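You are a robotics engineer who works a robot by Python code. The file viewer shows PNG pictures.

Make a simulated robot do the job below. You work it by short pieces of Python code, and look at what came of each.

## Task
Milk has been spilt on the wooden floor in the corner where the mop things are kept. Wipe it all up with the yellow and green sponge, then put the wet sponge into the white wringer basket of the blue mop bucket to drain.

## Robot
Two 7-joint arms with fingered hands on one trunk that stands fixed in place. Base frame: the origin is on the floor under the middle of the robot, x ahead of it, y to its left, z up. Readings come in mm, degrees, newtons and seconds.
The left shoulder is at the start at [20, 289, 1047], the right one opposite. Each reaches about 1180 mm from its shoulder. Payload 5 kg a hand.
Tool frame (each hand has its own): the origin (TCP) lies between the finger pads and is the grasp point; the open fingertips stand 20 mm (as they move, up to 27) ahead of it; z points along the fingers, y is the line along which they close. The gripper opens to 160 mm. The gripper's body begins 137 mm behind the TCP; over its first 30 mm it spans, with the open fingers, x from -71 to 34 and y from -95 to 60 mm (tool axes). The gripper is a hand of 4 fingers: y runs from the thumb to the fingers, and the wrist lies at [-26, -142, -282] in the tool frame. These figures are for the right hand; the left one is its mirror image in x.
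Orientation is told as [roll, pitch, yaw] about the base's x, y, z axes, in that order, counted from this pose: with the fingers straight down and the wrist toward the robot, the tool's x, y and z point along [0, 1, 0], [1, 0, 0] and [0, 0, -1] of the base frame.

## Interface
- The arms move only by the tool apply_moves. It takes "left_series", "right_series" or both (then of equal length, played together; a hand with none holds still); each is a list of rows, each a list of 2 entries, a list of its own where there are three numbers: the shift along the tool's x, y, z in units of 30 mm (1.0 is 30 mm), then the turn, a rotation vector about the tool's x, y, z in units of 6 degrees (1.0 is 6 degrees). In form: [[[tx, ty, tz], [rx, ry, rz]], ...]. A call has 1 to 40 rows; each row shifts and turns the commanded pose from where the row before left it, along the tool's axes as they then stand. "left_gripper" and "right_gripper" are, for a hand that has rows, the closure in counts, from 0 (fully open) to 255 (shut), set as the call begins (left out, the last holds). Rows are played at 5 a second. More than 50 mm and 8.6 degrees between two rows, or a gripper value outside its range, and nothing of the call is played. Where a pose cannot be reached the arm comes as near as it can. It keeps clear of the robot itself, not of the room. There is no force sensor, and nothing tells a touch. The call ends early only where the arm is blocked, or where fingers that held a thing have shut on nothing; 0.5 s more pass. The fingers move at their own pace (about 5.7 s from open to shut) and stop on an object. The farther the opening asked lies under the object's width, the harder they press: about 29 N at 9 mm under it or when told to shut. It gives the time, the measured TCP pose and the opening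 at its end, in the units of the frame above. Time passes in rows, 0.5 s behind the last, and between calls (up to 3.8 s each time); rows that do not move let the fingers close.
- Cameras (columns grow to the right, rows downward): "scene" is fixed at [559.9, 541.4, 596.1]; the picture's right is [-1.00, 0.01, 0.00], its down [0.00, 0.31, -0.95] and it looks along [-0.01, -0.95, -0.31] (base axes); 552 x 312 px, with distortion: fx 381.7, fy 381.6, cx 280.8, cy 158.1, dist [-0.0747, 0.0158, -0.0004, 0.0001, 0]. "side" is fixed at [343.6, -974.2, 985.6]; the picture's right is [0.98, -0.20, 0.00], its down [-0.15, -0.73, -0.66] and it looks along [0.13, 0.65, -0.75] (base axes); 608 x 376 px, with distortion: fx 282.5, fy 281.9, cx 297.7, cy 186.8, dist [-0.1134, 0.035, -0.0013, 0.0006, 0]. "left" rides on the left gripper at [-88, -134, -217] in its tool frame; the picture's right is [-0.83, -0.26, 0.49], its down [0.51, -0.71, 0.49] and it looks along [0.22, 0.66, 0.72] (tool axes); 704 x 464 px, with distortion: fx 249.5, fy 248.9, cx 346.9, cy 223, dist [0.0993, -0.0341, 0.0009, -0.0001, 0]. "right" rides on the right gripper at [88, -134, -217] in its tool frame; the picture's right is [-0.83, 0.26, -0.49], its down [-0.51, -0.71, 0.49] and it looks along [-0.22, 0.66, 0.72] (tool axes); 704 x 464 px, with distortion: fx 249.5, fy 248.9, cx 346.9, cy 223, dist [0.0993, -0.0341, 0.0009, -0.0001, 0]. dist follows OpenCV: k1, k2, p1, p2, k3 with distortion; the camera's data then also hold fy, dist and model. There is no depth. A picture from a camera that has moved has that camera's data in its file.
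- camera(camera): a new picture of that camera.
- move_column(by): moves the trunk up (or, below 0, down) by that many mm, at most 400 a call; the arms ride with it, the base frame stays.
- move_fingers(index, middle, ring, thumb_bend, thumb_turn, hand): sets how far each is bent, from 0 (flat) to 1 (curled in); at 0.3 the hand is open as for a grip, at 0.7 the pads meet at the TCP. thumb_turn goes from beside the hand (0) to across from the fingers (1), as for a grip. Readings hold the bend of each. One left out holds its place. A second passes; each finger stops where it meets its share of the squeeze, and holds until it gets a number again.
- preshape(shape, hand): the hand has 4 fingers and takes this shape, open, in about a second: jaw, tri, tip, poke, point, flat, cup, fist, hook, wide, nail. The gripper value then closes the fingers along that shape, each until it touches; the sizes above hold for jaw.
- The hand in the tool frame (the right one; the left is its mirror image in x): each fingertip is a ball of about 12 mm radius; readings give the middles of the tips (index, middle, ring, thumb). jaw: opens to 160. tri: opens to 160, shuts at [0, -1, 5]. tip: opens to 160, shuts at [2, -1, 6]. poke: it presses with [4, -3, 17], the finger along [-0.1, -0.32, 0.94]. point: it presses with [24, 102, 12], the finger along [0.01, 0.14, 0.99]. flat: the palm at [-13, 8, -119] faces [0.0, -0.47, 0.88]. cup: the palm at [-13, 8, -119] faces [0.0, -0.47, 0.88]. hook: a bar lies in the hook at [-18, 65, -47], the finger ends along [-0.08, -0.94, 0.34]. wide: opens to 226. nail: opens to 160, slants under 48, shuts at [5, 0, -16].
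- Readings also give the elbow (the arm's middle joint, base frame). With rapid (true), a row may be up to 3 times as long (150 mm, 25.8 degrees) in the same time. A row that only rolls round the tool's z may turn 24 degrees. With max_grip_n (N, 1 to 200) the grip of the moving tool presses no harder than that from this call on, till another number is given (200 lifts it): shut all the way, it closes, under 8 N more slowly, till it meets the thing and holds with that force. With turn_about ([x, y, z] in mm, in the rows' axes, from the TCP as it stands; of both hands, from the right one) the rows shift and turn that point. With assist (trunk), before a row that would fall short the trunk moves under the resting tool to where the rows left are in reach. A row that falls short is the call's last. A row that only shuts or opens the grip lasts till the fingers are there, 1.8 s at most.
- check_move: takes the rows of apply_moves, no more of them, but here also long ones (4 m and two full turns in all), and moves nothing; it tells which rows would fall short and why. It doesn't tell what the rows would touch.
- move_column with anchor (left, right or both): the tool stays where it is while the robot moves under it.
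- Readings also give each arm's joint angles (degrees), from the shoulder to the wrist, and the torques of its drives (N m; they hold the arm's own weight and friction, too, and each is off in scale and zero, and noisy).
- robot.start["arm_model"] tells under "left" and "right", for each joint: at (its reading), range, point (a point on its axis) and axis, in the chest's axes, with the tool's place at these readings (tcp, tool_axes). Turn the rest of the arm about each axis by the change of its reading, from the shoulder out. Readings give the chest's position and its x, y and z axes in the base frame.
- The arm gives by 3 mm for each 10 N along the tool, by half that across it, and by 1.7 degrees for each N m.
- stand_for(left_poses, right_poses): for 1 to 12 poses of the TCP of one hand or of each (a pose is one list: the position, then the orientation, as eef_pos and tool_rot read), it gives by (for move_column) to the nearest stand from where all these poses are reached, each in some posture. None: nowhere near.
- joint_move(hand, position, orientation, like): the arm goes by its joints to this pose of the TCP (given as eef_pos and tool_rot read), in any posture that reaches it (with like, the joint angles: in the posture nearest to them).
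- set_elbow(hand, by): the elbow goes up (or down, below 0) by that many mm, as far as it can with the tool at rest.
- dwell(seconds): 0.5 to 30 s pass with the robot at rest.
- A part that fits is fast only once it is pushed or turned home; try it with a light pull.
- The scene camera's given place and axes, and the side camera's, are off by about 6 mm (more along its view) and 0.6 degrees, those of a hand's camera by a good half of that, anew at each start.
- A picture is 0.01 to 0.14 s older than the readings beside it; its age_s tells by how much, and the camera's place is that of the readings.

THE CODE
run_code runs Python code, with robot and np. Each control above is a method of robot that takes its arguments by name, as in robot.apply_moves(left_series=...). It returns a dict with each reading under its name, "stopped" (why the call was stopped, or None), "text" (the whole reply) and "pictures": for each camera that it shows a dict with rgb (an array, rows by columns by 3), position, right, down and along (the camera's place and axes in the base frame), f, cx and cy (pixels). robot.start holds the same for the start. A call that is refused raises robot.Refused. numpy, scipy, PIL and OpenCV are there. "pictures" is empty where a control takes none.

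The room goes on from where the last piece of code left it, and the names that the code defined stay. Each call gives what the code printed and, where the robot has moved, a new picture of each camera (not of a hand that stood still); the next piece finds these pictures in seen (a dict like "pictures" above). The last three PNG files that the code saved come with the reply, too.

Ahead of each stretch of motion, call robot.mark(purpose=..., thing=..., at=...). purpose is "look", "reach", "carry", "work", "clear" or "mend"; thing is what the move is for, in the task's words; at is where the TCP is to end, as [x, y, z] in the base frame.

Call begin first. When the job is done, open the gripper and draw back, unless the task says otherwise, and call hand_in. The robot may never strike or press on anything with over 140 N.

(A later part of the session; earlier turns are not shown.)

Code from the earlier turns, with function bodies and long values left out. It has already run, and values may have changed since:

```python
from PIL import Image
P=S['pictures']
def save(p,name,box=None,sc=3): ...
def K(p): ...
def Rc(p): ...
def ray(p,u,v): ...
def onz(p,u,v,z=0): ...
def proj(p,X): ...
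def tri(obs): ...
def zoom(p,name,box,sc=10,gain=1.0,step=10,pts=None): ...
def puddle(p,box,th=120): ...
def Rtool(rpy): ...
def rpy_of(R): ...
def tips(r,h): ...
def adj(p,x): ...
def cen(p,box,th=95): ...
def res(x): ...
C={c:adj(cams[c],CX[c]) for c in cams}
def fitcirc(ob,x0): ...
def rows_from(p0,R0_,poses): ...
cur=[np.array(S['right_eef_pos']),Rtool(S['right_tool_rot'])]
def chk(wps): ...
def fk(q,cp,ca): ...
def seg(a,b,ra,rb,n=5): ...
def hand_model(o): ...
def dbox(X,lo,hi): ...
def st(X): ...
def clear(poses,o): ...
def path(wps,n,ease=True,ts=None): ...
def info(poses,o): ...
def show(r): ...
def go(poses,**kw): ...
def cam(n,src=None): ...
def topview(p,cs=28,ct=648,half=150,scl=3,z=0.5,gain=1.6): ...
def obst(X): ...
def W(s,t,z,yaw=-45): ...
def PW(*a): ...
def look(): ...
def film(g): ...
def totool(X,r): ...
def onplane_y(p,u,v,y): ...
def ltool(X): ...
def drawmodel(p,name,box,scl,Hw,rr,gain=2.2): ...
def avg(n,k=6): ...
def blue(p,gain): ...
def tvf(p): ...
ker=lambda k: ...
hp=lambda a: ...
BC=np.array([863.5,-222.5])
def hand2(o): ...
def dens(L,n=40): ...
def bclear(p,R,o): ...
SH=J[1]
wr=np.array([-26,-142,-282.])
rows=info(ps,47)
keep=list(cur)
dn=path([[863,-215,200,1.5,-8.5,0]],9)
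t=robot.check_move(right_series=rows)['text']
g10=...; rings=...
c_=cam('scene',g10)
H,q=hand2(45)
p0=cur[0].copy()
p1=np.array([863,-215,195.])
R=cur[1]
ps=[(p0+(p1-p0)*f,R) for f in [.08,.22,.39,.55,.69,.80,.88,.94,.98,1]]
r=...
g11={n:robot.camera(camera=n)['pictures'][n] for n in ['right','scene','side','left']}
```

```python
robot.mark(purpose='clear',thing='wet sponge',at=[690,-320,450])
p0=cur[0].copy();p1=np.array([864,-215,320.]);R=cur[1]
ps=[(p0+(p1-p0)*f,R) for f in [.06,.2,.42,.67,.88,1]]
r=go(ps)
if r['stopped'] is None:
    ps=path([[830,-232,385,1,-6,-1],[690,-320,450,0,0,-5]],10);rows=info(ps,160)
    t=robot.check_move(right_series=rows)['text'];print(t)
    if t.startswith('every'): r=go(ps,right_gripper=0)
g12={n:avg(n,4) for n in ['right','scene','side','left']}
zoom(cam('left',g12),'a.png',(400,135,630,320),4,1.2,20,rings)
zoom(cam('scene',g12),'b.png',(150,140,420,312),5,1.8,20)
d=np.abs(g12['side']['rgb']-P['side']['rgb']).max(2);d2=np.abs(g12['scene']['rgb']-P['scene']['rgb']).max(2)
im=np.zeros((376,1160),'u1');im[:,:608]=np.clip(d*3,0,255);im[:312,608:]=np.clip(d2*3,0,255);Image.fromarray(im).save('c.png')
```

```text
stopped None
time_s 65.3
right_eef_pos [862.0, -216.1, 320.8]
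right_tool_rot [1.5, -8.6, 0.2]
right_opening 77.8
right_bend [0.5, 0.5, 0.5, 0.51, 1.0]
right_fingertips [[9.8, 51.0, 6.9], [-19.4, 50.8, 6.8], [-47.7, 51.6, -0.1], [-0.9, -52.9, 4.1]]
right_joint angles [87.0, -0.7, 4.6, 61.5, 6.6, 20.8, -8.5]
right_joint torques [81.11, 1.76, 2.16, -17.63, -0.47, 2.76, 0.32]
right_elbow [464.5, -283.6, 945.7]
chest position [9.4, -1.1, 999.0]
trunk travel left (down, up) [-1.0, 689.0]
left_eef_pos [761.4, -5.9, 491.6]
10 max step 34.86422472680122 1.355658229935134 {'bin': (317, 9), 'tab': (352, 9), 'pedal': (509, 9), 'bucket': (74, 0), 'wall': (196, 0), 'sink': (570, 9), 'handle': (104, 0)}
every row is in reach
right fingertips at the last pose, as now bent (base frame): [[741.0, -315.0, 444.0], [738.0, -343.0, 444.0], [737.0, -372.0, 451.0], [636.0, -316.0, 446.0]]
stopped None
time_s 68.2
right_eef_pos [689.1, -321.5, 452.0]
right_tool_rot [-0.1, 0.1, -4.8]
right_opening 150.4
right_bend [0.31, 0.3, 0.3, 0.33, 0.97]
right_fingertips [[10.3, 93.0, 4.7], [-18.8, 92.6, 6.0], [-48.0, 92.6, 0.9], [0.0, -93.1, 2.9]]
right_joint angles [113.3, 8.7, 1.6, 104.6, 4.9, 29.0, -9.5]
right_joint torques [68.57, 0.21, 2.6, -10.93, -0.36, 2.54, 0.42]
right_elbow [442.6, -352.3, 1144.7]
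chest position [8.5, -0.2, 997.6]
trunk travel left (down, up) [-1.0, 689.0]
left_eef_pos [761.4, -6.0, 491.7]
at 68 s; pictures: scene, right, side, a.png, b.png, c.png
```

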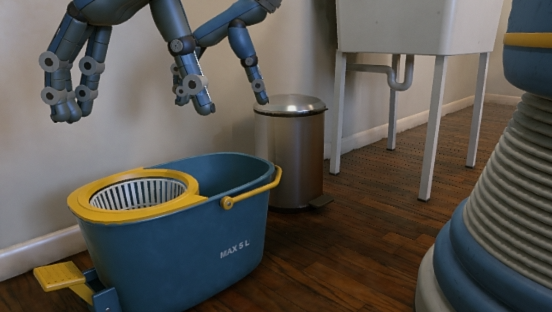

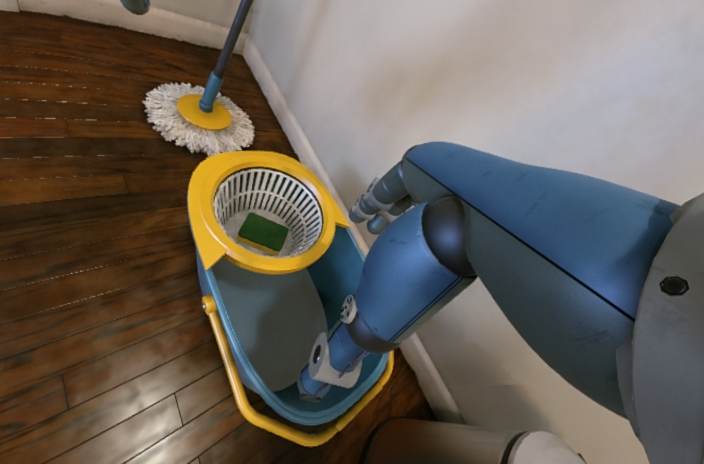

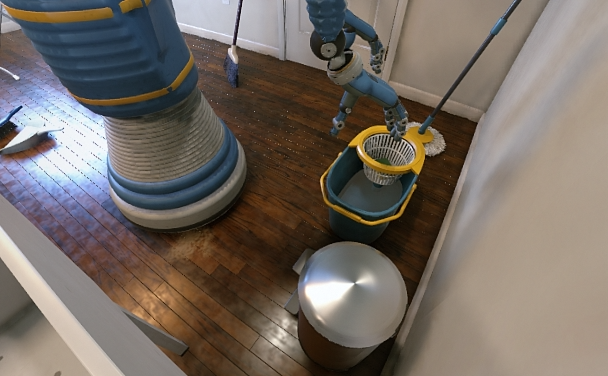

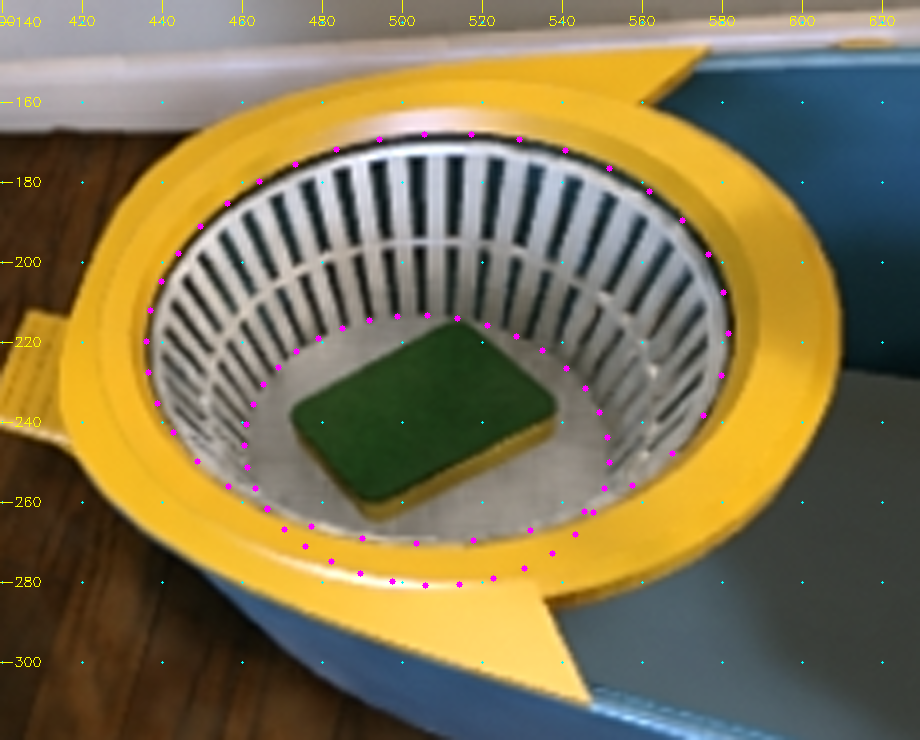

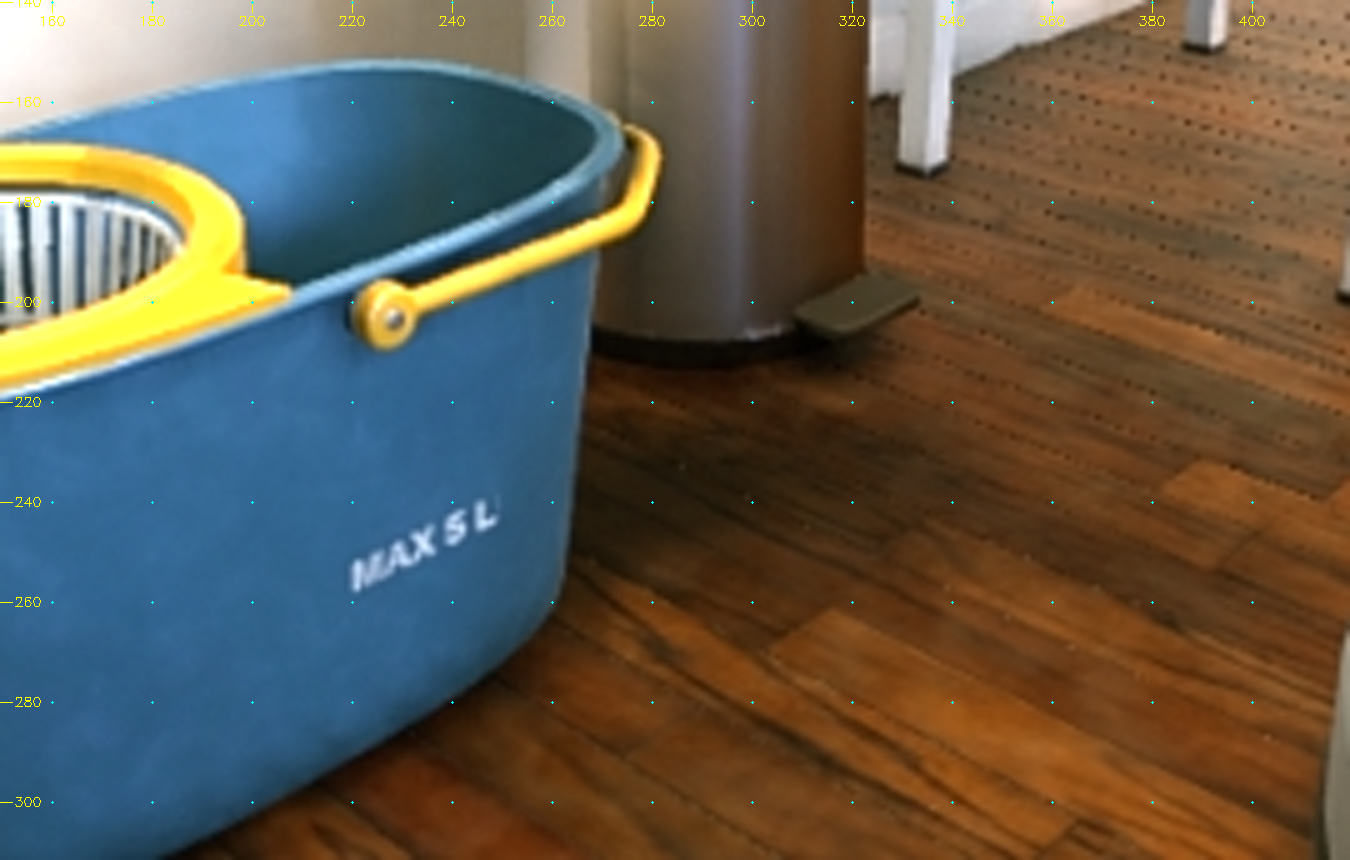

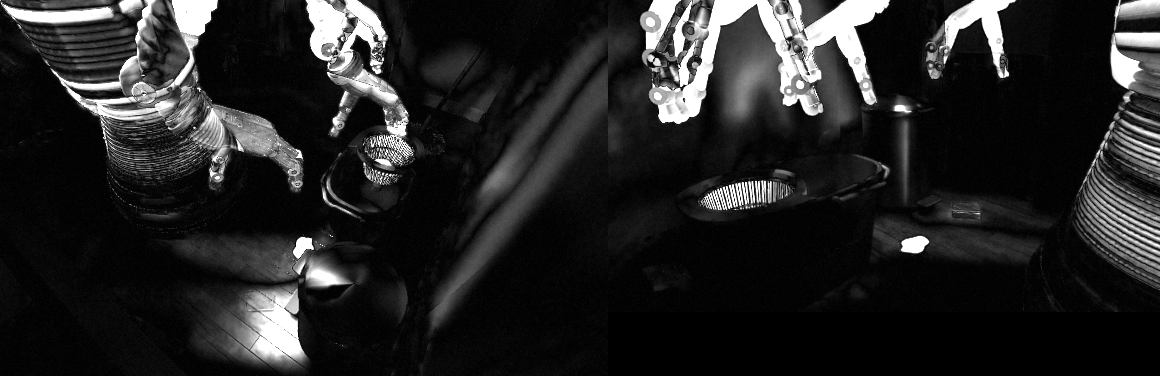

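```python
cl=cam('left',g12);a,b=onz(cl,475,234.5,168),onz(cl,510,215,168);print('sponge edge now',np.degrees(np.arctan2(*(a-b)[[1,0]])))
cr=cam('right',g11);a,b=onz(cr,322,253.5,168),onz(cr,360,273.5,168);print('at release',np.degrees(np.arctan2(*(a-b)[[1,0]])))
zoom(C['sd'],'a.png',(140,205,250,290),8,1.3,20)
zoom(C['rc'],'b.png',(0,370,200,464),5,1.3,20)
print(onz(C['sd'],192,243),proj(C['rc'],onz(C['sd'],192,243)))
```

```text
sponge edge now 93.05506188884556
at release 91.13415745950155
[  46.63 -336.71    0.  ] [[ 52.97 499.17]]
at 68 s; pictures: a.png, b.png
```

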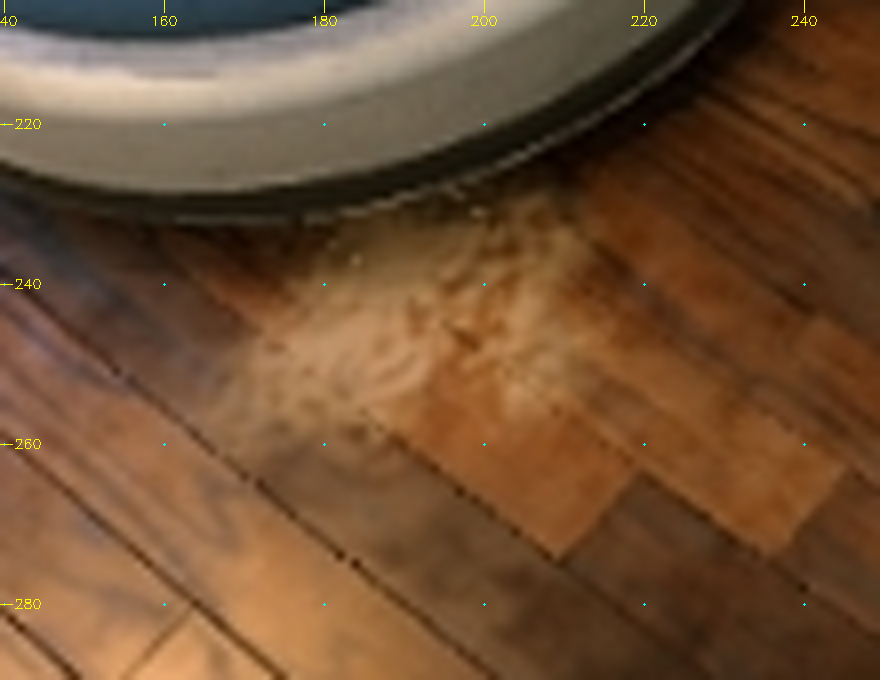

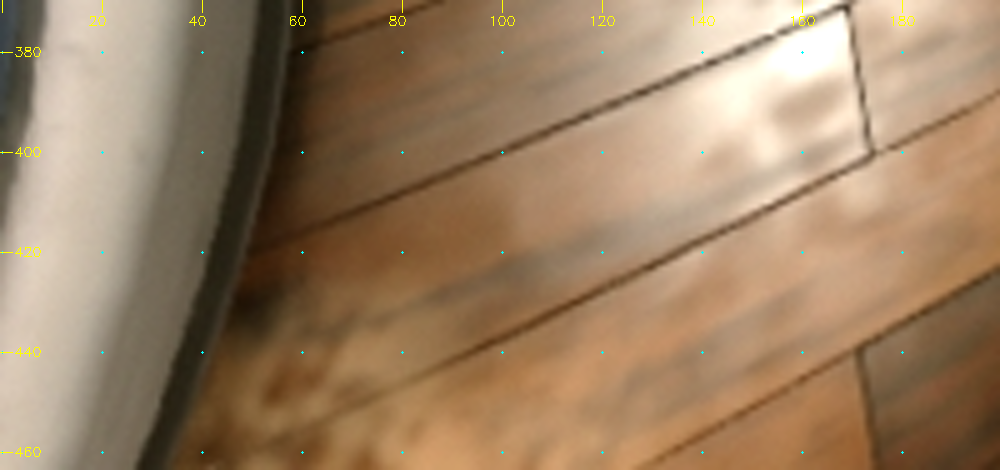

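Request:
hand_in()

```text
Handed in.
```

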